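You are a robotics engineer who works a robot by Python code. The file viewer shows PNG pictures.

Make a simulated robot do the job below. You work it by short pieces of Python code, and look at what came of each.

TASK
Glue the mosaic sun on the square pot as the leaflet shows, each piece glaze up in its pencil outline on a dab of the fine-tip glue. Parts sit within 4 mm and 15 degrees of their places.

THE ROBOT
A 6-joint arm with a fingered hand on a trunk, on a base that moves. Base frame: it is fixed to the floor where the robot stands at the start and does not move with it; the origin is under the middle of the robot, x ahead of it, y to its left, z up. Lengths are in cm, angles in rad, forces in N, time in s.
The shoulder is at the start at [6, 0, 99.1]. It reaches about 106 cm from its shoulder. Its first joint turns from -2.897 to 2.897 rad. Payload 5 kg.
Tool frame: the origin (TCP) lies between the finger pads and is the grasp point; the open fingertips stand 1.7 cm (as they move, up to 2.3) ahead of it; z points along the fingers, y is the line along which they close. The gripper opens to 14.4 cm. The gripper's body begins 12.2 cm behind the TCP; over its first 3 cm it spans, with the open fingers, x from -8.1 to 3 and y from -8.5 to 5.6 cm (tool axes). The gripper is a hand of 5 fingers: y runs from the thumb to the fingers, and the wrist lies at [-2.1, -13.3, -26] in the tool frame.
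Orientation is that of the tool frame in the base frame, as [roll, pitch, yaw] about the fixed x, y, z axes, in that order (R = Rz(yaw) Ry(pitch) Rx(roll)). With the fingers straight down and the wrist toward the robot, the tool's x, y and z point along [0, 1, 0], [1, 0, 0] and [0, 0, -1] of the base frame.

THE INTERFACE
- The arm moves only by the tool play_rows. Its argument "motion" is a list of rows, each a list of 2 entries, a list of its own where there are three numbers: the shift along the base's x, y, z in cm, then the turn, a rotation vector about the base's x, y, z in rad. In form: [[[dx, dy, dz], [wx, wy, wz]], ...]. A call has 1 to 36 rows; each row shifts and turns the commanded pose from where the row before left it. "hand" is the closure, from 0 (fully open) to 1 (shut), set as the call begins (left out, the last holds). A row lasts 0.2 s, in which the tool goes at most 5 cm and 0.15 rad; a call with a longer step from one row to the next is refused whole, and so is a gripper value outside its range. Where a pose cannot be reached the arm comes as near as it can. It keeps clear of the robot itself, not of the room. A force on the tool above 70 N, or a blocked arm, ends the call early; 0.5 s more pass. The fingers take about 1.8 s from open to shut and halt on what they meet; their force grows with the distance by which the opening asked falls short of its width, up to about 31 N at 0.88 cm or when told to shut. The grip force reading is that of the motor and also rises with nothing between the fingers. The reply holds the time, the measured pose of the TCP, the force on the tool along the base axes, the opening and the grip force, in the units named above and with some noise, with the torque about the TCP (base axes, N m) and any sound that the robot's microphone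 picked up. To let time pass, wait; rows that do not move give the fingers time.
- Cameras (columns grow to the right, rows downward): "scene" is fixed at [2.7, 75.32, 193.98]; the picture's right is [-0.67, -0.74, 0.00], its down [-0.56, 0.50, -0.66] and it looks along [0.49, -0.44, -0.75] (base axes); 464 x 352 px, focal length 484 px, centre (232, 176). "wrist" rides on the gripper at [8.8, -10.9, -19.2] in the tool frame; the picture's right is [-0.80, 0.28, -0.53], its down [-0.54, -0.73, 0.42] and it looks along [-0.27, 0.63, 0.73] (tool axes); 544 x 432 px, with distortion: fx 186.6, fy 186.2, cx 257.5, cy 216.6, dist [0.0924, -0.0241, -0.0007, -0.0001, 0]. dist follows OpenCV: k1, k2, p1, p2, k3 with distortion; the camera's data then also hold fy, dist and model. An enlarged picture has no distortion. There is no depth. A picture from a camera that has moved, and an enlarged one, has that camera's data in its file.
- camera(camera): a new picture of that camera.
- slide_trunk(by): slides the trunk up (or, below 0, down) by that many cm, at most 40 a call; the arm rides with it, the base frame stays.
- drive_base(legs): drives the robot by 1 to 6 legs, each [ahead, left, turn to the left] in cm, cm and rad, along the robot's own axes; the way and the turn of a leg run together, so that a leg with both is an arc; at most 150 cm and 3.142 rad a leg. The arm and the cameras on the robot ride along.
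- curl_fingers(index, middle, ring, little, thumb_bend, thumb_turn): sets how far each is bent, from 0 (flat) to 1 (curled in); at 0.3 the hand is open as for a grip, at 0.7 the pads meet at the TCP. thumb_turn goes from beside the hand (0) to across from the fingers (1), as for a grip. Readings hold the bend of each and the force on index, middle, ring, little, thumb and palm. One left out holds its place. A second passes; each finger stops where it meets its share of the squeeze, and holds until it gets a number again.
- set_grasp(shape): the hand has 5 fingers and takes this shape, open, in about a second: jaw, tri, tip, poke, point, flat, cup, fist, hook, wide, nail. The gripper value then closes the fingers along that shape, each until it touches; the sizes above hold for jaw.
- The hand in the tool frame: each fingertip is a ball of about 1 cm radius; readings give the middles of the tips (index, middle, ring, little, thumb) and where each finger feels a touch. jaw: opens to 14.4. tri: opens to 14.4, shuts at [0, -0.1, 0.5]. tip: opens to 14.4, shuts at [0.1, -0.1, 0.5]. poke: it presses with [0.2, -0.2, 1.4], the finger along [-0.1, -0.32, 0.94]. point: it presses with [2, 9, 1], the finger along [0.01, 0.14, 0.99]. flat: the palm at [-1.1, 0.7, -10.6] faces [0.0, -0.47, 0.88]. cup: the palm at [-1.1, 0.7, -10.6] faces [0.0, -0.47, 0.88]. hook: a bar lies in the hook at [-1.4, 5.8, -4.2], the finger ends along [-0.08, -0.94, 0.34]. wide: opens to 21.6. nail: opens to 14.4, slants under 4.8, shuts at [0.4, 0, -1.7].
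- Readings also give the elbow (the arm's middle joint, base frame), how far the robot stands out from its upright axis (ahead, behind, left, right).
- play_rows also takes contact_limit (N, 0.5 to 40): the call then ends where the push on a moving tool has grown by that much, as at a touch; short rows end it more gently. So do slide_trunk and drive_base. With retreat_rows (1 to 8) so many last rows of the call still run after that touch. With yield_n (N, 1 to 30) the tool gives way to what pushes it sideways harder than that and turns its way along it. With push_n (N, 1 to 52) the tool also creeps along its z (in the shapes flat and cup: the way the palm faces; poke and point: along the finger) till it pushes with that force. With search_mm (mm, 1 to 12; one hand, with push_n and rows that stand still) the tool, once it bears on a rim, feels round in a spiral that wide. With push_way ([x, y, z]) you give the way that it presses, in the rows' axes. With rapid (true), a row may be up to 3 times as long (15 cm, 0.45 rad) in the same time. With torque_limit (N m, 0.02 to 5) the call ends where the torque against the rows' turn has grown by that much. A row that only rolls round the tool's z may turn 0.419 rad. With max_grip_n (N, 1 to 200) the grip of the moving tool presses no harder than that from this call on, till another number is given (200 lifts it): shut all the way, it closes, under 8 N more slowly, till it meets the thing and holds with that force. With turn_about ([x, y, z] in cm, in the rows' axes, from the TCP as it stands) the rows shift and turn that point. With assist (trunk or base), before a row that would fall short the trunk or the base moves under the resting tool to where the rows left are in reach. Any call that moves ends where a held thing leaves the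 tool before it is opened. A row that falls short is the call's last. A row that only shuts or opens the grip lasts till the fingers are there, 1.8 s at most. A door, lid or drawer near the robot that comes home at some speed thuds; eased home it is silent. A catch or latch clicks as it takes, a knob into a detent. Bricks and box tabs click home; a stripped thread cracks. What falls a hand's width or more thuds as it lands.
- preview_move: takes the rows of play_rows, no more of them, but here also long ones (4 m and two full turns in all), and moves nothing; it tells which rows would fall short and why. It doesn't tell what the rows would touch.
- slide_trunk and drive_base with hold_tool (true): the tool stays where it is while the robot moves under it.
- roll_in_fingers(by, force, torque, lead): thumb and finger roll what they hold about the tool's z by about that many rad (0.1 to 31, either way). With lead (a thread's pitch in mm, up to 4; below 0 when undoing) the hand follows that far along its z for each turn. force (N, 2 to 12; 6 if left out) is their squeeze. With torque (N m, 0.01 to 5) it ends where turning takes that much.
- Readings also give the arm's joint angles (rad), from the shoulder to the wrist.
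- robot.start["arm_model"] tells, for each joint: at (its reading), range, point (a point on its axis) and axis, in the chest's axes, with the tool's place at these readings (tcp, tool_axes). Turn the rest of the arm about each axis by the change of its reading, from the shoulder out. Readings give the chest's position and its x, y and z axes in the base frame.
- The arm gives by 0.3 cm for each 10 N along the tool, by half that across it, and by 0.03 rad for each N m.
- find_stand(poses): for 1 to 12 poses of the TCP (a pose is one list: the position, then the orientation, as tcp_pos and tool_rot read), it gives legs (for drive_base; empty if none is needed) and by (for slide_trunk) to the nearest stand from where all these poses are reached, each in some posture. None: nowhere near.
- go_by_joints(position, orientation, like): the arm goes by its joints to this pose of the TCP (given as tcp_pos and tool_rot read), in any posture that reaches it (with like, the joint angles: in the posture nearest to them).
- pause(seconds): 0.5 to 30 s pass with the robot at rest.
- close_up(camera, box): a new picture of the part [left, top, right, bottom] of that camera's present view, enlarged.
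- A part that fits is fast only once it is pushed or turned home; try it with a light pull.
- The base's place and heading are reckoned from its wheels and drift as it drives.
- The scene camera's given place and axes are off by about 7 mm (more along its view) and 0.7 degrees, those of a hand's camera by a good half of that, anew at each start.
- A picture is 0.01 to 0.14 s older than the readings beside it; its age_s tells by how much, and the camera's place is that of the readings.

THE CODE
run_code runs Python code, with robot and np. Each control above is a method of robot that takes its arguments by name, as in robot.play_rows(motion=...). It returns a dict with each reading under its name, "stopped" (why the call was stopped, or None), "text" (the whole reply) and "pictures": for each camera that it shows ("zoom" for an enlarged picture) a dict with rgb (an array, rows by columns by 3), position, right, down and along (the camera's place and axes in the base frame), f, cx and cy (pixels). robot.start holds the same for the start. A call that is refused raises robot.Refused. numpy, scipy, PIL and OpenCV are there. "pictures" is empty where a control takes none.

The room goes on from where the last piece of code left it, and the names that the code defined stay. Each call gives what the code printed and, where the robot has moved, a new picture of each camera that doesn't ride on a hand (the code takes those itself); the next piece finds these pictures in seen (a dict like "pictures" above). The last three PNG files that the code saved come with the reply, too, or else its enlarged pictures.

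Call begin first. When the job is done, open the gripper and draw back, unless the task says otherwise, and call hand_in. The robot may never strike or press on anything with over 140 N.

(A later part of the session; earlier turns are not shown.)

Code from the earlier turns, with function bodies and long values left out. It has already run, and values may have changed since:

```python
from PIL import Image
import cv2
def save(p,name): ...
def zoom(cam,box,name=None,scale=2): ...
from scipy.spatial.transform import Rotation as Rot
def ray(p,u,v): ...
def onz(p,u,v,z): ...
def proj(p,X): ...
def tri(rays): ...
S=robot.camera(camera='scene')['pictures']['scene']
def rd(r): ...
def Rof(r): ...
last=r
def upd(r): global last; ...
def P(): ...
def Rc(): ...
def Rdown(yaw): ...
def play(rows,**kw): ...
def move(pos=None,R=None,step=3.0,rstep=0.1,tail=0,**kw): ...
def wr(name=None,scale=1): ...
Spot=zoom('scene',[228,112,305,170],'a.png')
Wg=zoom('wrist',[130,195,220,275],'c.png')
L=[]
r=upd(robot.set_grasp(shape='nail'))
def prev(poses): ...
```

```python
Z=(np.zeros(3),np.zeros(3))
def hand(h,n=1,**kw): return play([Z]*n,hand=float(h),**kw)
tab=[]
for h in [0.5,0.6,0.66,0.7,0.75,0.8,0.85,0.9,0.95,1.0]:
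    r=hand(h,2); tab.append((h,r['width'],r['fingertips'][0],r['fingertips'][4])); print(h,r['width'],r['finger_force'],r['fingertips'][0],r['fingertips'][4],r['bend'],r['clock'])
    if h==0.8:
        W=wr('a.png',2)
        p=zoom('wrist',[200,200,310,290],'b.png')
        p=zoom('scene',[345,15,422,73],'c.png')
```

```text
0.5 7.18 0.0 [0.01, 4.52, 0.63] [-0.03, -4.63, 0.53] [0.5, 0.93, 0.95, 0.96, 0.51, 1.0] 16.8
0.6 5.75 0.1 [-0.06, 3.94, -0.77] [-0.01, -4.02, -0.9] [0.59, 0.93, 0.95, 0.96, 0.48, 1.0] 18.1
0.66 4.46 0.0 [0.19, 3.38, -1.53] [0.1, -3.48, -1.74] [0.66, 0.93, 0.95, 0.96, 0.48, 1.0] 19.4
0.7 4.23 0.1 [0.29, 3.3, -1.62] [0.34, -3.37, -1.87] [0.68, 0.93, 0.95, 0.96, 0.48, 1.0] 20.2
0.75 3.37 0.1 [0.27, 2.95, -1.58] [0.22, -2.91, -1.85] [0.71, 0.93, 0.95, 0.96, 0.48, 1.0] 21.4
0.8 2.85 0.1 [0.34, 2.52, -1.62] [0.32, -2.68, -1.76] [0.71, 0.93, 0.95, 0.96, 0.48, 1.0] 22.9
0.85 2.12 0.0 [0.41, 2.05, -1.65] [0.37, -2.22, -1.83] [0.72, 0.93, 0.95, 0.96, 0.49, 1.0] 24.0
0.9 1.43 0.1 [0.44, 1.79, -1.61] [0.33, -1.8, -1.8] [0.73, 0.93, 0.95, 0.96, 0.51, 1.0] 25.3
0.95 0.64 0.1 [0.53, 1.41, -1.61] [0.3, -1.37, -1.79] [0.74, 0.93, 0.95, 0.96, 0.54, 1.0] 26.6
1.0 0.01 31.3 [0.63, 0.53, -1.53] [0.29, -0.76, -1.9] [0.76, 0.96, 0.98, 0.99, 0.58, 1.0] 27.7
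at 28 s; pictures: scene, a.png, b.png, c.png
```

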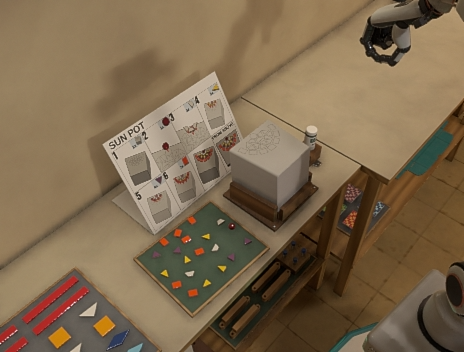

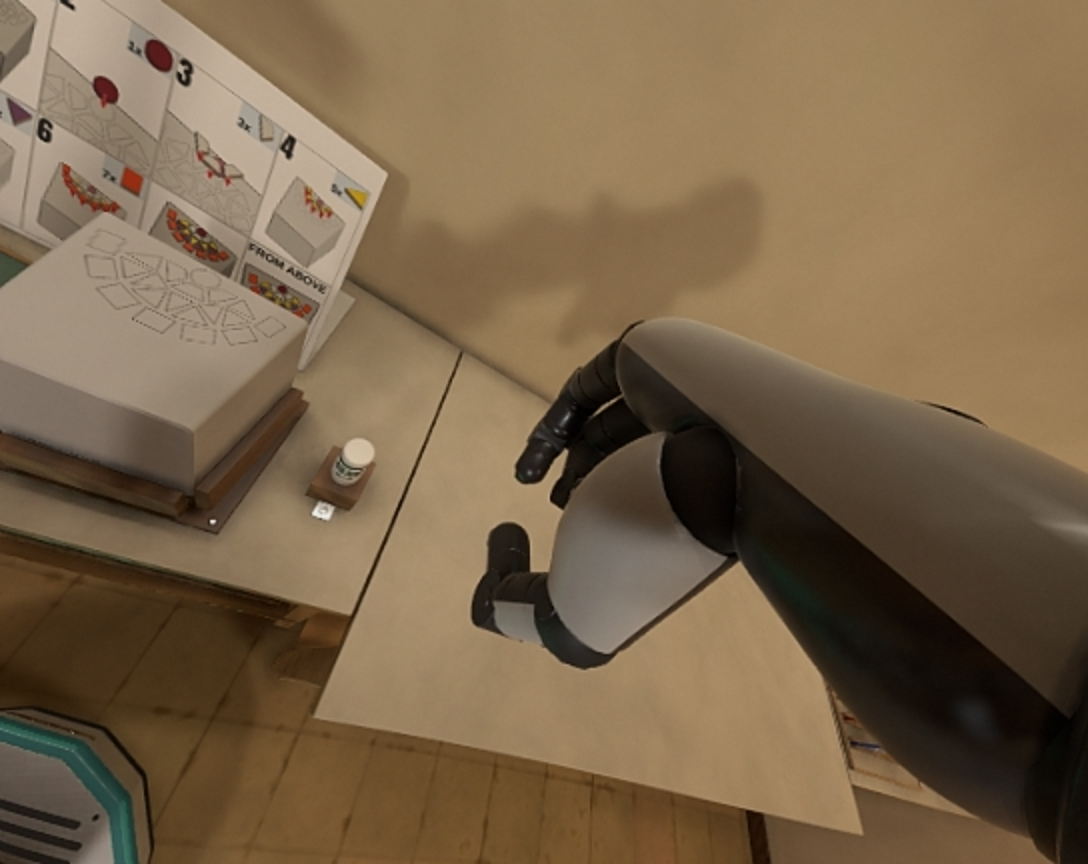

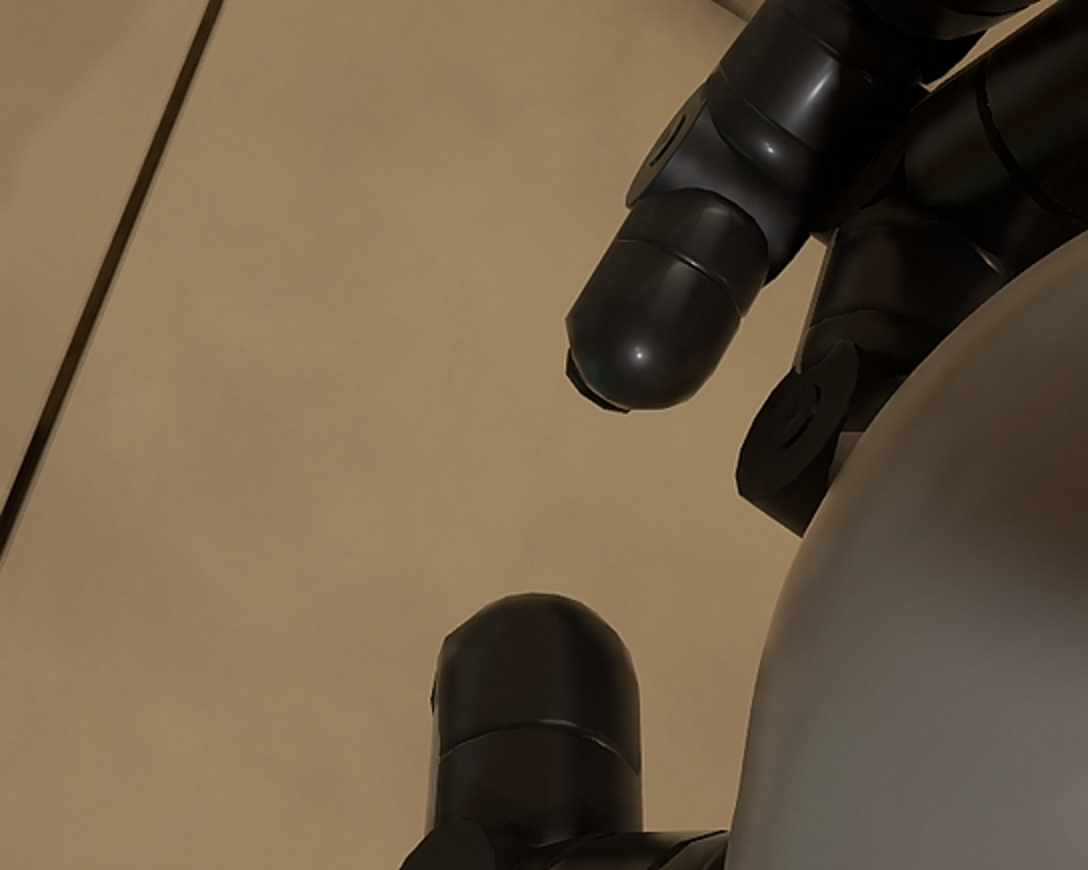

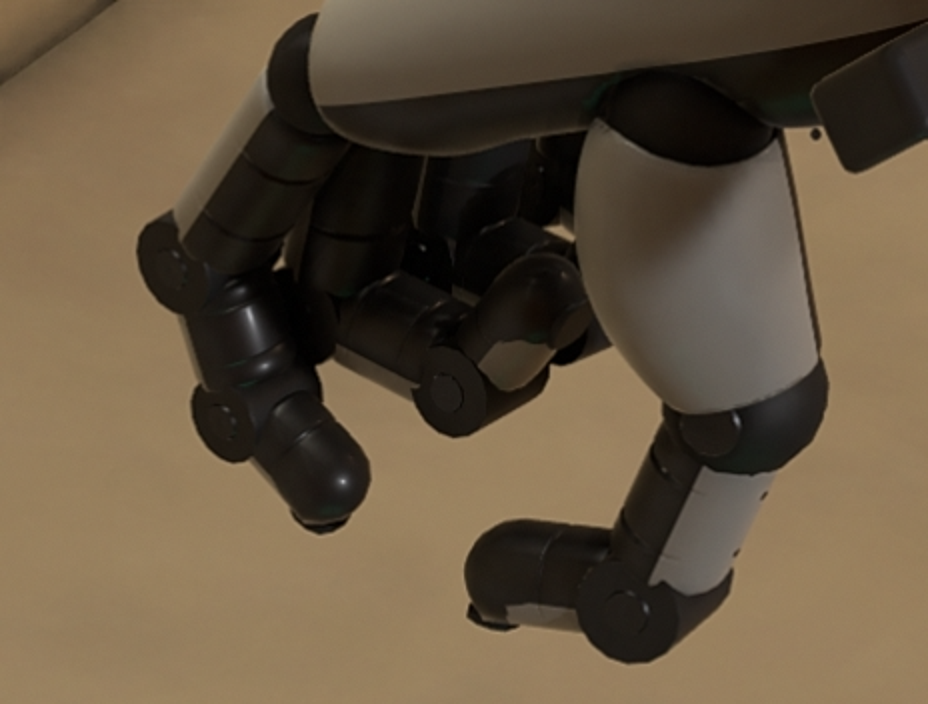

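```python
r=hand(0.6,2)
OL2={'T1':[(393,237),(430,304),(372,298),(354,269)],'T2':[(427,318),(359,373),(338,333),(370,307)],'T3':[(340,377),(236,362),(274,329),(321,336)],
'Y1':[(497,216),(442,269),(402,227)],'P1':[(455,272),(516,229),(540,294)],'Y2':[(533,311),(440,329),(443,278)],'P2':[(448,336),(537,326),(502,389)],
'Y3':[(483,399),(388,377),(434,338)],'P3':[(388,386),(473,414),(387,451)],'Y4':[(364,449),(304,390),(377,380)],'P4':[(296,401),(339,457),(240,451)],'Y5':[(221,439),(222,370),(291,391)],
'R1':[(476,175),(529,148),(583,198),(532,225)],'R2':[(539,236),(605,228),(626,290),(558,298)],'R3':[(559,312),(626,324),(606,386),(538,372)],'R4':[(529,385),(583,418),(526,466),(471,433)],
'R5':[(454,443),(484,488),(399,514),(370,468)],'R6':[(351,469),(349,520),(254,517),(255,467)],'R7':[(237,464),(206,507),(121,474),(153,433)]}
OLs={k:(np.array(v)+0.5)/2-0.5 for k,v in OL2.items()}
Wp=zoom('wrist',[30,100,160,190],'a.png')
print({k:v for k,v in Wp.items() if k!='rgb'},{k:v for k,v in Spot.items() if k!='rgb'})
```

```text
{'position': array([ 46.91, -17.18, 137.11]), 'right': array([ 0.285 , -0.7958,  0.5343]), 'down': array([-0.7269, -0.5427, -0.4209]), 'along': array([ 0.6249, -0.2684, -0.7331]), 'f': 862.3, 'cx': 973.8, 'cy': 531.7, 'age_s': 0.033} {'position': array([  2.7 ,  75.32, 193.98]), 'right': array([-0.6692, -0.7431,  0.    ]), 'down': array([-0.56  ,  0.5043, -0.6573]), 'along': array([ 0.4885, -0.4399, -0.7536]), 'f': 2913.9, 'cx': 24.1, 'cy': 386.9, 'age_s': 0.028}
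at 29 s; pictures: scene, a.png
```

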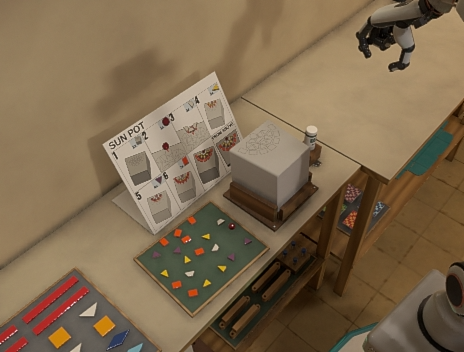

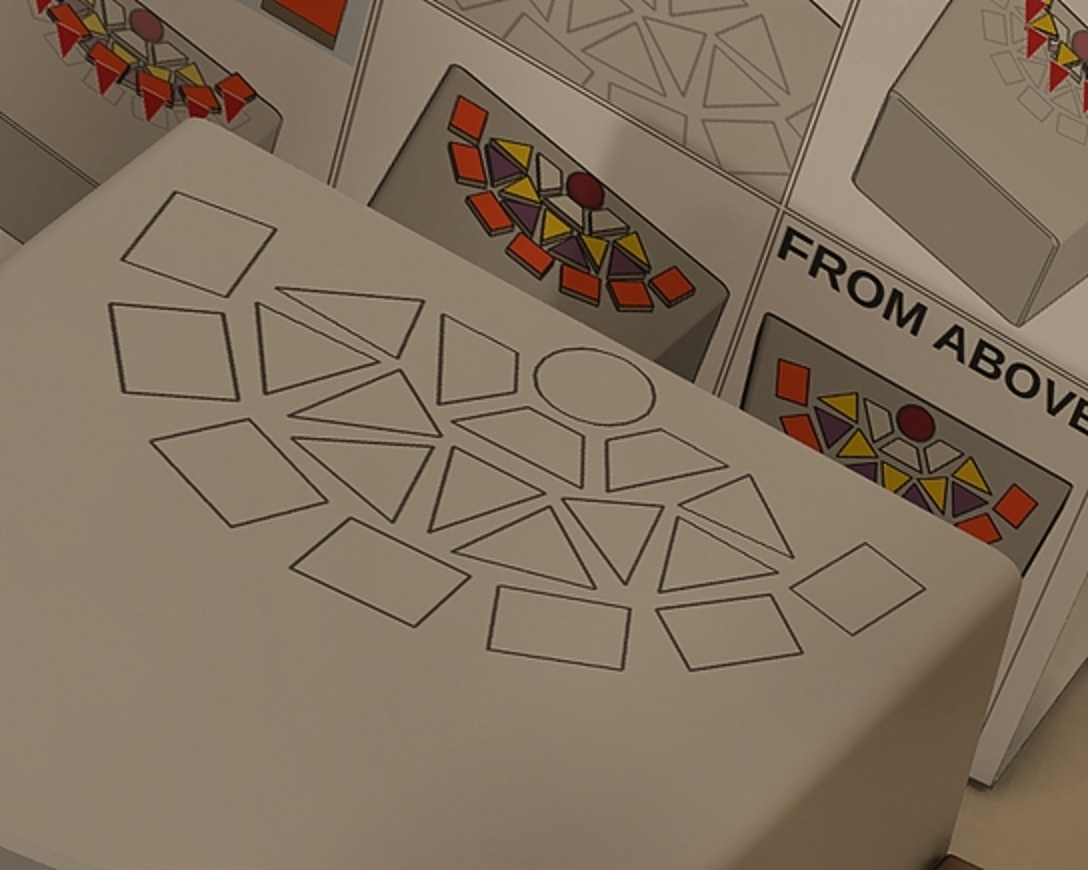

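```python
h2=lambda v:(np.array(v,float)+0.5)/2-0.5
pairs=[((529,148),(925,590)),((476,175),(866,543)),((121,474),(176,191)),((153,433),(276,229)),((526,466),(414,627)) ,((308,294),(595,386)),((254,517),(110,303))]
for s,w in pairs: print(tri([ray(Spot,*h2(s)),ray(Wp,*h2(w))]))
print(tri([ray(S,312,130),ray(Wg,*h2((578,328)))]))
```

```text
(array([72.89773837, -2.79549271, 98.43758288]), [0.9369168969394448, 0.9369168969394328])
(array([73.1033532 , -1.19458311, 98.42626324]), [0.9503063837414946, 0.9503063837414916])
(array([71.13355782, 12.10073041, 98.63067095]), [0.8123699935876268, 0.8123699935876383])
(array([71.66996796, 10.62331511, 98.58438354]), [0.836397498608023, 0.83639749860803])
(array([66.38672328,  3.70753869, 96.6736286 ]), [0.8192530632392735, 0.8192530632392606])
(array([72.67690102,  4.75597336, 98.54931248]), [0.8847111609417518, 0.8847111609417475])
(array([68.16063922, 10.75590557, 98.53446488]), [0.7984562062157633, 0.7984562062157631])
(array([ 68.00879255, -15.6641825 ,  91.36331601]), [1.1188333729050488, 1.1188333729050488])
at 29 s; pictures: none, as the robot has not moved
```

```python
def zoom_at(cam,pts,margin=6,name=None,scale=2,base=None):
    b=base if base is not None else robot.camera(camera=cam)['pictures'][cam]
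    uv=proj(b,np.array(pts,float)); H,Wd=b['rgb'].shape[:2]
    lo=uv.min(0)-margin; hi=uv.max(0)+margin
    box=[int(max(0,lo[0])),int(max(0,lo[1])),int(min(Wd,hi[0]+1)),int(min(H,hi[1]+1))]
    p=zoom(cam,box,name,scale); p['tcp']=P(); p['R']=Rc(); p['cam']=cam
    return p
OL0={k:np.array([onz(Spot,*uv,98.5) for uv in v]) for k,v in OLs.items()}
allp=np.vstack(list(OL0.values())); cen=allp.mean(0); print(cen)
views=[]
def settle(): return upd(robot.pause(seconds=0.5))
for dy,off in [(0,(9,0,15)),(0,(7,2,9)),(0.7,(8,0,12)),(-0.7,(8,2,12)),(-1.4,(8,2,12))]:
    R=Rdown(np.pi/2+dy); t=cen-R.apply(off); print(t.round(1))
    move(t,R); rd(settle())
    views.append(zoom_at('wrist',allp,10))
def montage(ps,name,cols=3):
    ims=[p['rgb'] if isinstance(p,dict) else p for p in ps]
    h=max(i.shape[0] for i in ims); w=max(i.shape[1] for i in ims); rows=(len(ims)+cols-1)//cols
    M=np.zeros((h*rows,w*cols,3),np.uint8)
    for k,i in enumerate(ims): M[(k//cols)*h:(k//cols)*h+i.shape[0],(k%cols)*w:(k%cols)*w+i.shape[1]]=i
    Image.fromarray(M).save(name)
montage(views,'a.png')
```

```text
[68.43974557  4.71559166 98.5       ]
[ 68.4  -4.3 113.5]
t 31.8 pos [ 68.58  -4.17 113.52] rot [-3.140e+00  1.000e-03  1.571e+00] F [0.0, 0.8, -0.8] w 5.63 ff 0.1 stop None
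[ 66.4  -2.3 107.5]
t 33.5 pos [ 66.48  -2.43 107.38] rot [-3.140e+00 -1.000e-03  1.571e+00] F [-0.6, 0.4, 0.3] w 5.63 ff 0.1 stop None
[ 73.6  -1.4 110.5]
t 36.0 pos [ 73.58  -1.34 110.54] rot [3.133 0.    2.271] F [0.4, 0.9, -0.1] w 5.63 ff 0.0 stop None
[ 6.180e+01 -1.000e-01  1.105e+02]
t 40.1 pos [ 61.8   -0.14 110.81] rot [-3.14e+00  2.00e-03  8.71e-01] F [0.1, -0.1, -0.2] w 5.63 ff 0.0 stop None
[ 60.2   5.3 110.5]
t 42.6 pos [ 60.26   5.49 110.23] rot [-3.139 -0.005  0.174] F [-0.4, -0.8, -0.2] w 5.63 ff 0.0 stop None
at 43 s; pictures: scene, a.png
```

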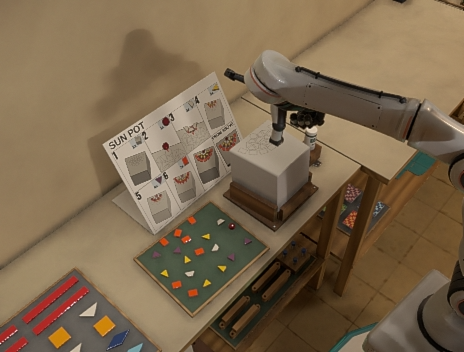

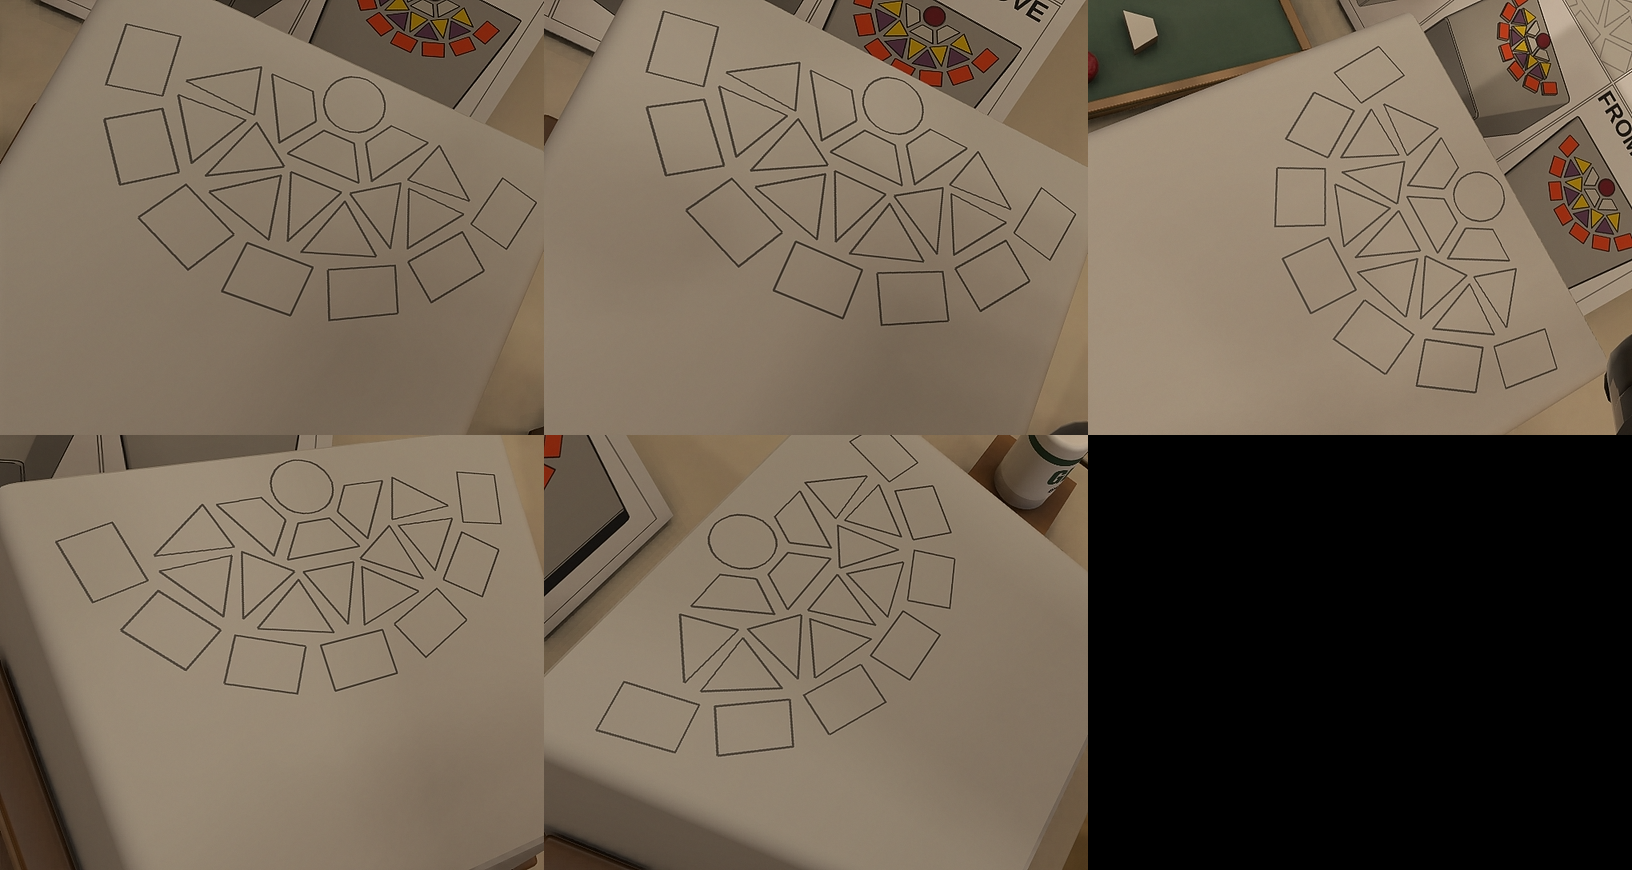

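```python
from scipy import ndimage as ndi
from scipy.optimize import least_squares
def dark(p):
    g=cv2.cvtColor(p['rgb'],cv2.COLOR_RGB2GRAY); m=cv2.medianBlur(g,11).astype(np.float32)
    return np.clip((m-g)/(m+5),0,0.5).astype(np.float32)
def rectify(p,img,x0,x1,y0,y1,z,res=0.03):
    # rows: x decreasing ; cols: y decreasing (view from above, robot at the bottom)
    xs=np.arange(x1,x0,-res); ys=np.arange(y1,y0,-res)
    X,Y=np.meshgrid(xs,ys,indexing='ij')
    uv=proj(p,np.c_[X.ravel(),Y.ravel(),np.full(X.size,z)]).astype(np.float32)
    return cv2.remap(img,uv[:,0].reshape(X.shape),uv[:,1].reshape(X.shape),cv2.INTER_LINEAR)
names=list(OL0.keys())
def find_corners(p,OL,z=98.5):
    D=dark(p); res=0.04; x0,x1,y0,y1=60,79,-8,17
    Rr=rectify(p,D,x0,x1,y0,y1,z,res)
    T=np.zeros_like(Rr)
    px=lambda X:np.c_[(y1-X[:,1])/res,(x1-X[:,0])/res]
    for k,v in OL.items(): cv2.polylines(T,[np.round(px(v)*16).astype(np.int32)],True,1.0,1,cv2.LINE_AA,4)
    Tb=cv2.GaussianBlur(T,(0,0),3); Rb=cv2.GaussianBlur(Rr,(0,0),3)
    m=90; cc=cv2.matchTemplate(Rb,Tb[m:-m,m:-m],cv2.TM_CCORR_NORMED); _,mx,_,loc=cv2.minMaxLoc(cc)
    Hm=np.array([[1,0,loc[0]-m],[0,1,loc[1]-m],[0,0,1]],np.float32)
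    mask=cv2.dilate((T>0).astype(np.uint8),np.ones((25,25),np.uint8))
    Rm=Rr*cv2.warpPerspective(mask,Hm,mask.shape[::-1])
    for s,mode in [(4,cv2.MOTION_HOMOGRAPHY),(1.5,cv2.MOTION_HOMOGRAPHY)]:
        c,Hm=cv2.findTransformECC(cv2.GaussianBlur(T,(0,0),s),cv2.GaussianBlur(Rm,(0,0),s),Hm,mode,(3,100,1e-6),None,1)
    out={}
    for k,v in OL.items():
        q=cv2.perspectiveTransform(px(v)[None].astype(np.float32),Hm)[0]
        uv=proj(p,np.c_[x1-q[:,1]*res,y1-q[:,0]*res,np.full(len(q),z)])
        if (uv<3).any() or (uv[:,0]>D.shape[1]-4).any() or (uv[:,1]>D.shape[0]-4).any(): continue
        for it in range(2):
            lines=[]
            for i in range(len(uv)):
                a,b=uv[i],uv[(i+1)%len(uv)]; t=(b-a)/np.linalg.norm(b-a); n=np.array([-t[1],t[0]])
                s=np.linspace(0.18,0.82,25); o=np.linspace(-2.5,2.5,21)
                pts=a+(b-a)*s[:,None,None]+n*o[None,:,None]
                w=ndi.map_coordinates(D,[pts[...,1],pts[...,0]],order=1)**2+1e-9
                off=(w*o).sum(1)/w.sum(1); cf=np.polyfit(s,off,1,w=np.sqrt(w.sum(1)))
                lines.append(np.cross(np.r_[a+n*cf[1],1],np.r_[b+n*(cf[0]+cf[1]),1]))
            uv=np.array([(lambda h:h[:2]/h[2])(np.cross(lines[i-1],lines[i])) for i in range(len(uv))])
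        out[k]=uv
    return out,c
Wp['tcp']=np.array([57.81,-25.8,118.09]); Wp['cam']='wrist'; Spot['cam']='scene'
obs=[];vis=[]
for p in views+[Wp,Spot]:
    o,c=find_corners(p,OL0); obs.append(o); print(len(o),c)
    im=p['rgb'].copy()
    for v in o.values():
        for u in v: cv2.circle(im,(int(round(u[0])),int(round(u[1]))),1,(255,0,0),-1)
    vis.append(im)
montage(vis,'a.png',4)
```

```text
19 0.9503818031667836
19 0.9508009131513268
19 0.9497942475113655
19 0.9511703287315422
18 0.9408334915617501
19 0.9504756018851657
19 0.9414604481648634
at 43 s; pictures: none, as the robot has not moved
```

```python
def corr(p,c):
    # c: 6-vector in the camera's own axes (shift cm, turn rad)
    q=dict(p); B=np.c_[p['right'],p['down'],p['along']]
    U,_,Vt=np.linalg.svd(B); B=U@Vt
    q['position']=np.array(p['position'])+B@c[:3]; B=B@Rot.from_rotvec(c[3:6]).as_matrix()
    q['right'],q['down'],q['along']=B[:,0],B[:,1],B[:,2]; return q
idx={};n=0
for k in names: idx[k]=np.arange(n,n+len(OL0[k])); n+=len(OL0[k])
allv=views+[Wp,Spot]
def unpack(x):
    XY=x[15:].reshape(-1,2); z=x[12]+x[13]*(XY[:,0]-70)+x[14]*(XY[:,1]-4.5)
    return x[:6],x[6:12],np.c_[XY,z]
def res(x):
    cw,cs,X=unpack(x); out=[]
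    for p,o in zip(allv,obs):
        q=corr(p,cw if p['cam']=='wrist' else cs)
        for k,uv in o.items(): out.append((proj(q,X[idx[k]])-uv).ravel())
    out+= [cw[:3]/0.4,cw[3:]/0.007,cs[:3]/0.7,cs[3:]/0.012]
    return np.concatenate(out)
x0=np.r_[np.zeros(12),98.5,0,0,np.vstack([OL0[k][:,:2] for k in names]).ravel()]
sol=least_squares(res,x0); cw,cs,X=unpack(sol.x)
print('cw',cw.round(4),'cs',cs.round(4),sol.x[12:15]); 
for p,o in zip(allv,obs):
    q=corr(p,cw if p['cam']=='wrist' else cs); e=np.vstack([proj(q,X[idx[k]])-uv for k,uv in o.items()]); print(e.mean(0).round(2),e.std(0).round(2),p['f'])
C=np.linalg.inv(sol.jac.T@sol.jac); print(np.sqrt(np.diag(C))[:17].round(4))
OL={k:X[idx[k]] for k in names}
for k,v in OL.items(): print(k,v.mean(0).round(2),np.linalg.norm(v-np.roll(v,-1,0),axis=1).round(2))
```

```text
cw [-1.8954  2.0242  4.3809 -0.0101 -0.0126  0.0151] cs [ 1.4313e+00 -1.7290e-01  4.5089e+00 -8.7000e-03 -1.5600e-02  4.5000e-03] [ 9.44240275e+01 -4.69176825e-03  2.76598705e-02]
[0.64 0.12] [0.15 0.19] 964.5
[0.96 1.21] [0.57 0.26] 938.0
[-0.35 -2.1 ] [0.42 0.62] 792.1
[-0.23  1.68] [0.11 0.24] 906.2
[-1.13 -1.3 ] [0.35 0.51] 845.9
[-0.14 -0.01] [0.52 0.25] 862.3
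[ 0. -0.] [0.32 0.14] 2913.9
[1.652e-01 1.297e-01 2.167e-01 8.000e-04 1.100e-03 4.000e-04 4.128e-01
 4.348e-01 3.549e-01 3.200e-03 3.200e-03 2.200e-03 2.999e-01 2.600e-03
 2.000e-03 1.710e-02 1.560e-02]
T1 [72.92  2.3  94.35] [2.46 1.39 1.12 1.41]
T2 [71.74  3.87 94.4 ] [2.49 1.43 1.08 1.42]
T3 [72.52  5.68 94.44] [2.45 1.41 1.11 1.4 ]
Y1 [72.94  0.33 94.29] [2.32 1.75 2.31]
P1 [ 7.140e+01 -1.000e-02  9.429e+01] [2.14 2.34 2.11]
Y2 [70.87  1.52 94.34] [2.31 1.75 2.31]
P2 [69.41  2.15 94.36] [2.14 2.36 2.15]
Y3 [69.9   3.67 94.4 ] [2.29 1.74 2.29]
P3 [69.07  5.05 94.44] [2.14 2.35 2.15]
Y4 [70.35  5.98 94.46] [2.32 1.74 2.31]
P4 [70.5   7.58 94.51] [2.12 2.32 2.13]
Y5 [72.07  7.6  94.5 ] [2.32 1.75 2.31]
R1 [72.93 -2.4  94.22] [1.57 2.16 1.57 2.16]
R2 [70.2  -1.42 94.26] [1.57 2.15 1.57 2.17]
R3 [68.16  0.63 94.33] [1.58 2.14 1.59 2.14]
R4 [67.2   3.37 94.41] [1.6  2.12 1.6  2.12]
R5 [67.5   6.24 94.48] [1.6  2.13 1.58 2.13]
R6 [69.    8.69 94.54] [1.58 2.13 1.57 2.15]
R7 [71.42 10.25 94.58] [1.56 2.15 1.56 2.15]
at 43 s; pictures: none, as the robot has not moved
```

```python
cen=np.array([70.2,4,98.5]); allp=np.vstack(list(OL0.values()))+[1.5,-0.5,0]
for dy,tilt,off in [(-0.7,(0,0.35,0),(8,2,13)),(0,(0.35,0,0),(8,2,13)),(0,(-0.3,0,0),(8,2,13)),(0.3,(0,-0.35,0),(8,2,14)),(0.0,(0,0.25,0),(8,2,13))]:
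    R=Rot.from_rotvec(tilt)*Rdown(np.pi/2+dy); t=cen-R.apply(off); print(t.round(1),prev([(t,R)]), (t+R.apply([-2.1,-13.3,-26])).round(1))
```

```text
[ 68.4  -0.8 113. ] every row is in reach [ 66.5   6.1 141.4]
[ 68.2  -8.  108. ] every row is in reach [ 54.9 -18.9 131.7]
[ 68.2   0.2 113.3] every row is in reach [ 54.9   5.9 138.7]
[ 65.8  -4.2 111.8] every row is in reach [ 45.6 -10.2 132.1]
[ 71.5  -4.  111.6] every row is in reach [ 65.   -6.1 140.1]
at 43 s; pictures: scene
```

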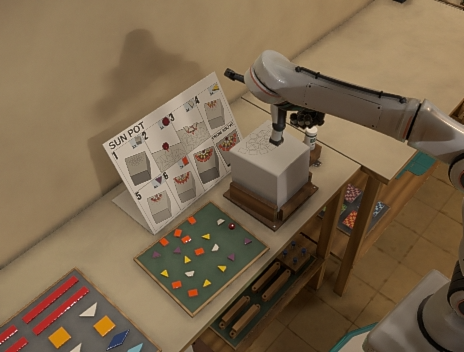

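```python
OL1={k:v+[1.5,-0.5,0] for k,v in OL0.items()}
newv=[]
for dy,tilt,off in [(-0.7,(0,0.35,0),(8,2,13)),(0,(0.35,0,0),(8,2,14)),(0,(-0.3,0,0),(8,2,13)),(0.3,(0,-0.35,0),(8,2,14)),(0.0,(0,0.25,0),(8,2,13))]:
    R=Rot.from_rotvec(tilt)*Rdown(np.pi/2+dy); t=cen-R.apply(off)
    move(t,R); upd(robot.pause(seconds=1.0)); rd(last)
    newv.append(zoom_at('wrist',allp,10))
montage(newv,'a.png')
for p in newv:
    o,c=find_corners(p,OL1); obs.append(o); allv.append(p); print(len(o),c)
def res2(x):
    nv=len(allv); cw,cs,X=unpack(x[:-6*nv]); e=x[-6*nv:].reshape(-1,6); out=[]
    for p,o,ei in zip(allv,obs,e):
        q=corr(p,(cw if p['cam']=='wrist' else cs)+ei)
        ii=np.concatenate([idx[k] for k in o]); out.append((proj(q,X[ii])-np.vstack(list(o.values()))).ravel()/0.3)
    out+= [cw[:3]/0.4,cw[3:]/0.007,cs[:3]/0.7,cs[3:]/0.012,e[:,:3].ravel()/0.05,e[:,3:].ravel()/0.0015]
    return np.concatenate(out)
sol=least_squares(res2,np.r_[x0,np.zeros(6*len(allv))]); cw,cs,X=unpack(sol.x[:-6*len(allv)])
np.set_printoptions(suppress=True,linewidth=160)
print('cw',cw.round(4),'cs',cs.round(4),sol.x[12:15]); print(sol.x[-6*len(allv):].reshape(-1,6).round(4)); print(np.sqrt(np.mean(sol.fun**2))*0.3)
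C=np.linalg.inv(sol.jac.T@sol.jac); print(np.sqrt(np.diag(C))[:17].round(4))
OL={k:X[idx[k]] for k in names}
for k,v in OL.items(): print(k,v.mean(0).round(2),np.linalg.norm(v-np.roll(v,-1,0),axis=1).round(2))
```

```text
t 45.6 pos [ 67.96  -1.12 113.08] rot [-2.871  0.231  0.901] F [0.6, 0.1, 0.1] w 5.63 ff 0.1 stop None
t 49.0 pos [ 68.47  -8.23 108.93] rot [-3.138 -0.355  1.569] F [0.1, -0.2, 0.4] w 5.63 ff 0.0 stop None
t 51.8 pos [ 68.26   0.34 113.39] rot [3.139 0.303 1.568] F [-0.1, -0.1, -0.2] w 5.63 ff 0.1 stop None
t 54.3 pos [ 65.63  -4.38 111.71] rot [2.81  0.104 1.856] F [0.7, 0.3, -0.3] w 5.63 ff 0.0 stop None
t 57.2 pos [ 71.48  -4.13 111.53] rot [-2.893e+00  1.000e-03  1.566e+00] F [-0.1, 0.0, -0.2] w 5.63 ff 0.1 stop None
19 0.949854207033045
19 0.9503721745221474
19 0.948904989023694
19 0.9497818886901117
19 0.9485523571418611
cw [ 0.0016 -0.0509  0.6082 -0.0082  0.0055  0.0024] cs [ 0.3881  0.0307  0.3749  0.0129 -0.0073 -0.0057] [98.7838137  -0.00022049  0.00086364]
[[-0.0269  0.0331  0.0135 -0.0012  0.0007  0.0001]
 [ 0.0617  0.1025 -0.0107 -0.0023  0.0008 -0.0013]
 [ 0.0186 -0.0083 -0.0415  0.0002 -0.0001 -0.0006]
 [ 0.0168  0.0691  0.0117 -0.0021  0.0004 -0.    ]
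 [-0.0102 -0.0253 -0.0282  0.     -0.0003 -0.0001]
 [ 0.046  -0.0017  0.0028  0.0012 -0.0001  0.0004]
 [ 0.002   0.0002  0.0019  0.0002 -0.0001 -0.0001]
 [-0.0218 -0.0308  0.0115  0.0008 -0.0004  0.0005]
 [-0.0604 -0.034   0.022   0.0016 -0.0013  0.0005]
 [ 0.0348 -0.0486  0.0079  0.0015  0.0011 -0.0008]
 [-0.0631 -0.0568  0.0042  0.0003 -0.0006  0.0005]
 [ 0.0046 -0.0001  0.0161 -0.0004  0.      0.0007]]
0.05675107798541586
[0.0706 0.0511 0.0896 0.0015 0.0012 0.0016 0.2435 0.2267 0.304  0.0022 0.0023 0.0023 0.0858 0.0014 0.0015 0.0393 0.0388]
T1 [72.97  2.25 98.78] [2.48 1.41 1.13 1.42]
T2 [71.78  3.83 98.78] [2.51 1.44 1.09 1.44]
T3 [72.57  5.66 98.78] [2.48 1.42 1.12 1.41]
Y1 [72.98  0.25 98.78] [2.34 1.77 2.34]
P1 [71.43 -0.09 98.78] [2.16 2.36 2.14]
Y2 [70.9   1.45 98.78] [2.33 1.76 2.34]
P2 [69.42  2.07 98.78] [2.17 2.38 2.17]
Y3 [69.92  3.62 98.78] [2.33 1.75 2.32]
P3 [69.07  5.   98.78] [2.17 2.38 2.17]
Y4 [70.37  5.95 98.78] [2.34 1.76 2.33]
P4 [70.52  7.57 98.79] [2.14 2.35 2.16]
Y5 [72.12  7.6  98.79] [2.34 1.77 2.34]
R1 [72.96 -2.5  98.78] [1.58 2.18 1.58 2.18]
R2 [70.21 -1.53 98.78] [1.59 2.16 1.59 2.19]
R3 [68.15  0.54 98.78] [1.6  2.16 1.61 2.16]
R4 [67.18  3.3  98.78] [1.62 2.14 1.62 2.14]
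R5 [67.48  6.2  98.79] [1.61 2.16 1.6  2.15]
R6 [69.01  8.69 98.79] [1.59 2.16 1.59 2.19]
R7 [71.46 10.28 98.79] [1.58 2.18 1.58 2.18]
at 57 s; pictures: scene, a.png
```

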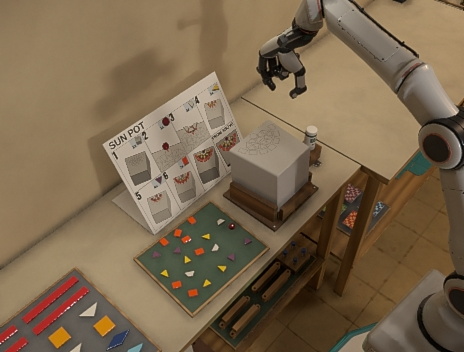

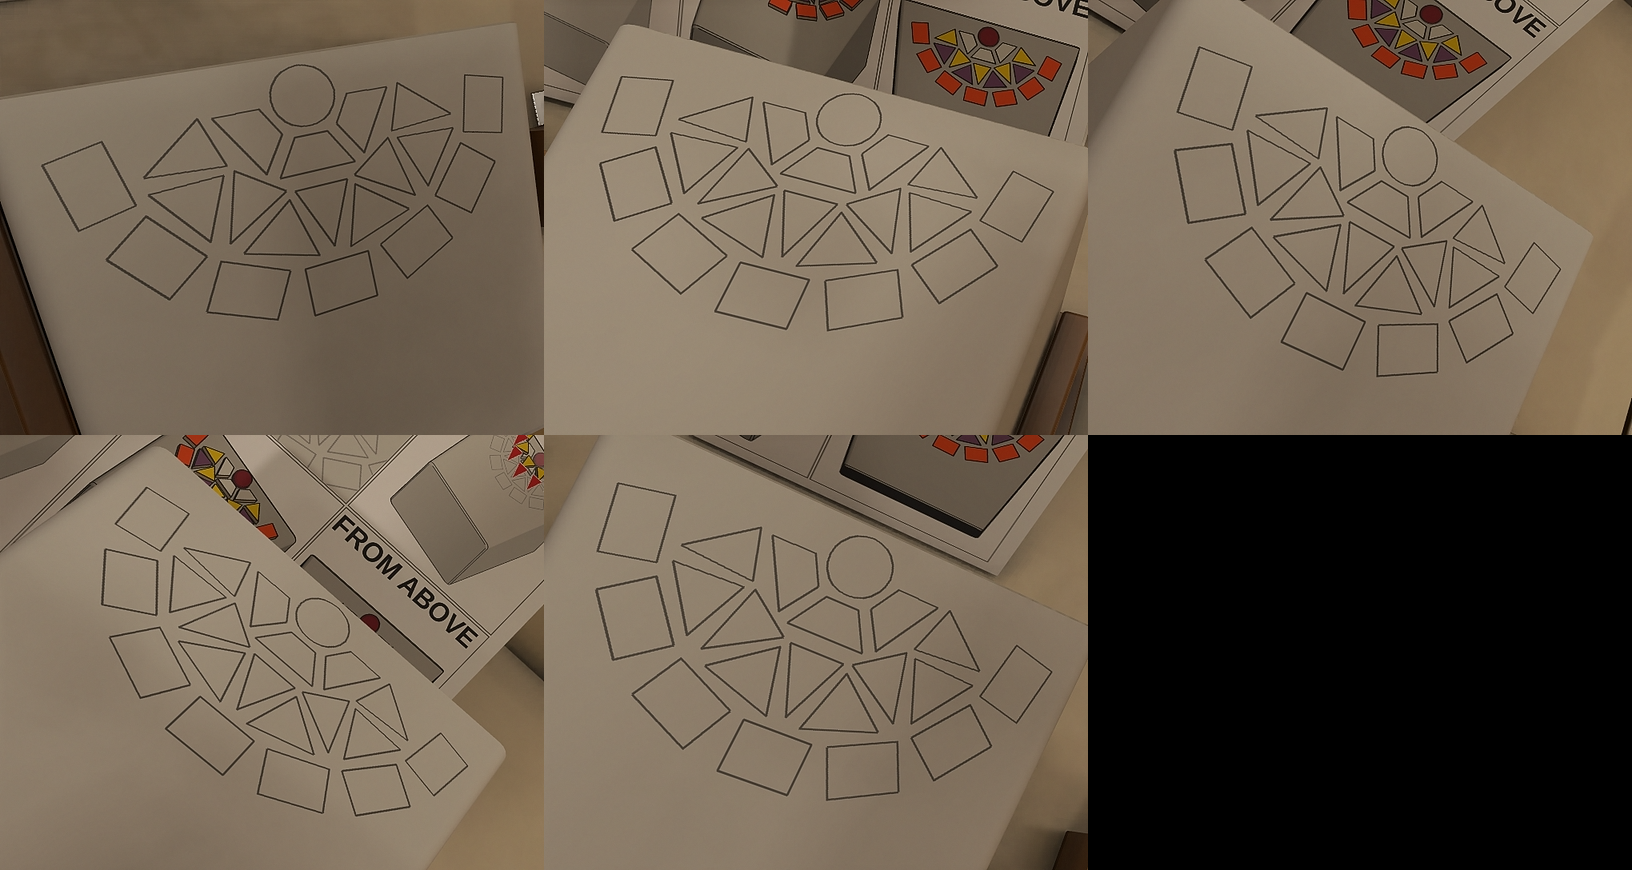

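```python
ZP=98.78
def cal(p): return corr(p,cw if p['cam']=='wrist' else cs)
E=sol.x[-6*len(allv):].reshape(-1,6)
q=corr(allv[1],cw+E[1]); D=dark(allv[1])
c0=np.array([73.6,4.15]); 
for it in range(3):
    th=np.linspace(0,2*np.pi,48,endpoint=False); rr=np.linspace(0.8,1.25,40)
    pts=c0+rr[None,:,None]*np.stack([np.cos(th),np.sin(th)],1)[:,None,:]
    uv=proj(q,np.c_[pts.reshape(-1,2),np.full(48*40,ZP)]); w=ndi.map_coordinates(D,[uv[:,1],uv[:,0]],order=1).reshape(48,40)
    rad=rr[w.argmax(1)]; cf=least_squares(lambda c:c[0]+c[1]*np.cos(th)+c[2]*np.sin(th)-rad,[1,0,0],loss='soft_l1',f_scale=0.02).x; c0=c0+cf[1:]; print(c0,cf)
OL['C']=np.c_[c0+cf[0]*np.stack([np.cos(th),np.sin(th)],1)[::2],np.full(24,ZP)]
def topview(q,box,z,res=0.02,polys=None,col=(0,255,255)):
    x0,x1,y0,y1=box; im=rectify(q,q['rgb'],x0,x1,y0,y1,z,res).copy()
    for v in (polys or []):
        cv2.polylines(im,[np.round(np.c_[(y1-v[:,1])/res,(x1-v[:,0])/res]*16).astype(np.int32)],True,col,1,cv2.LINE_AA,4)
    return im
im=topview(q,(64,77,-5,13),ZP,0.02,list(OL.values()))
for k,v in OL.items(): c=v.mean(0); cv2.putText(im,k,(int((13-c[1])/0.02)-12,int((77-c[0])/0.02)+5),0,0.6,(0,0,255),2)
Image.fromarray(im).save('a.png')
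# glue views
gl=np.array([67.5,-16.5,88.])
gv=[]
for dy,t in [(0,(64,-26,106)),(-0.8,(58,-21,104))]:
    move(t,Rdown(np.pi/2+dy)); settle()
    gv.append(zoom_at('wrist',[gl+[a,b,c] for a in(-4,4) for b in (-4,4) for c in (-8,5)],3))
montage(gv,'b.png',2)
```

```text
[73.73826221  4.07242713] [ 1.04373516  0.13826221 -0.07757287]
[73.75003068  4.06809515] [ 1.04619336  0.01176847 -0.00433198]
[73.7518576   4.06783153] [ 1.04671766  0.00182693 -0.00026361]
at 63 s; pictures: scene, a.png, b.png
```

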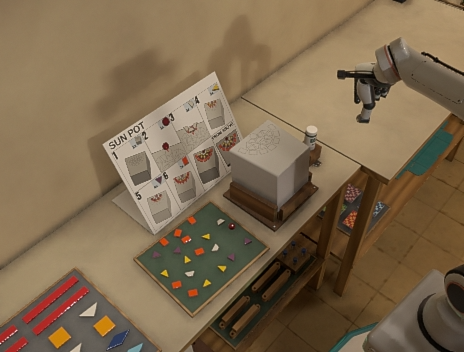

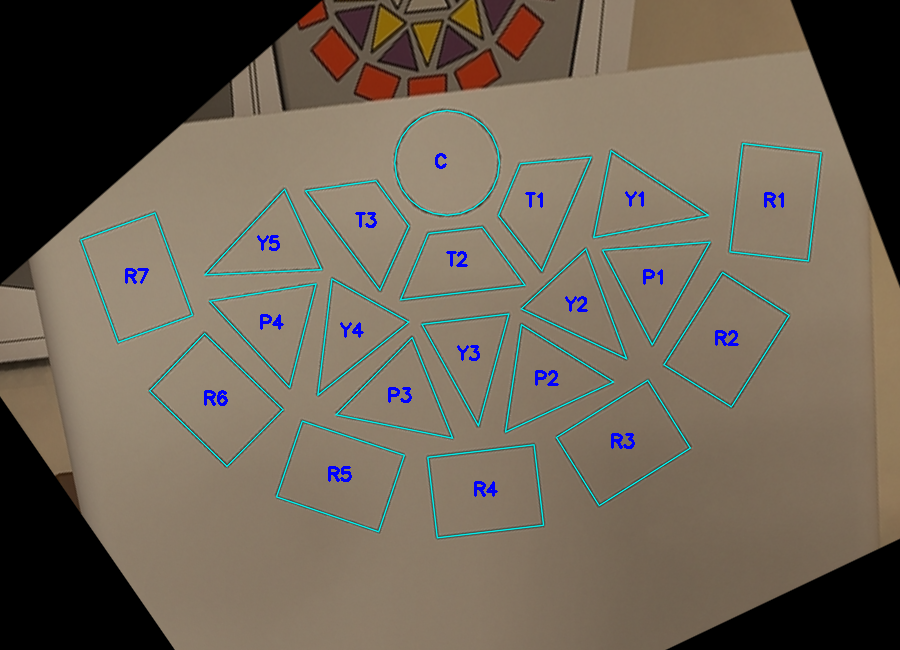

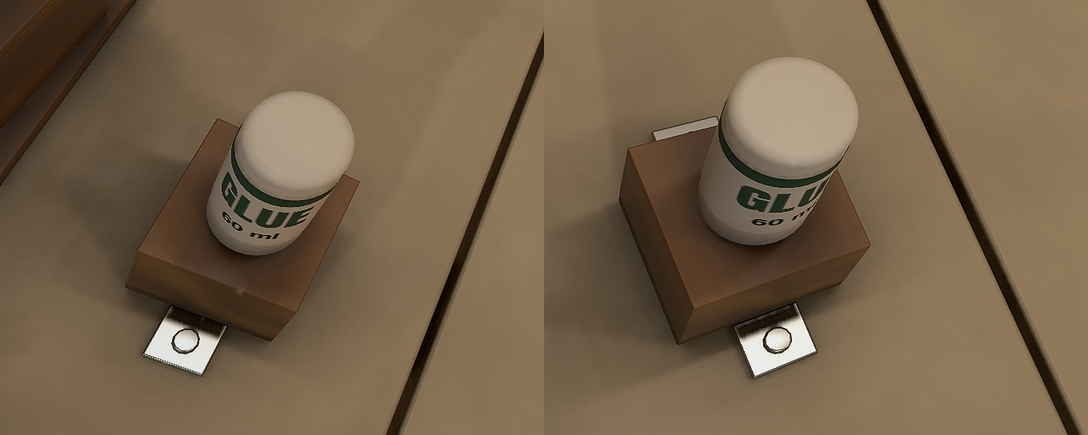

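```python
Wg['cam']='wrist'; g0,g1,g2=cal(gv[0]),cal(gv[1]),cal(Wg)
for nm,a,b,c in [('top far L',(218,118),(84,148),(447,300)),('top near R',(295,311),(326,245),(574,601)),('top near L',(138,253),(150,309),(332,506)),('bot near L',(125,287),(136,344),(303,565)),('cap',(297,135),(247,105),(578,328)),('screw',(186,341),(234,340),(398,650))]:
    X_,e=tri([ray(g0,*a),ray(g1,*b),ray(g2,*h2(c))]); print(nm,X_.round(2),np.round(e,2))
move([58,-15,115],Rdown(np.pi/2)); move([56,22,115])
tv=[]
traypts=[[x,y,80] for x in (50,74) for y in (18,48)]
for dy,t in [(0,(60,26,108)),(0.5,(64,30,106))]:
    move(t,Rdown(np.pi/2+dy)); settle(); tv.append(zoom_at('wrist',traypts,3))
montage(tv,'b.png',2); wr('a.png',2)
```

```text
top far L [ 71.56 -12.91  84.53] [0.02 0.07 0.09]
top near R [ 66.27 -19.51  84.66] [0.02 0.07 0.07]
top near L [ 65.65 -13.66  84.25] [0.03 0.07 0.06]
bot near L [ 65.56 -13.64  79.83] [0.01 0.07 0.08]
cap [ 68.96 -16.12  92.34] [0.03 0.15 0.12]
screw [ 64.71 -16.73  80.05] [0.03 0.05 0.08]
at 72 s; pictures: scene, b.png, a.png
```

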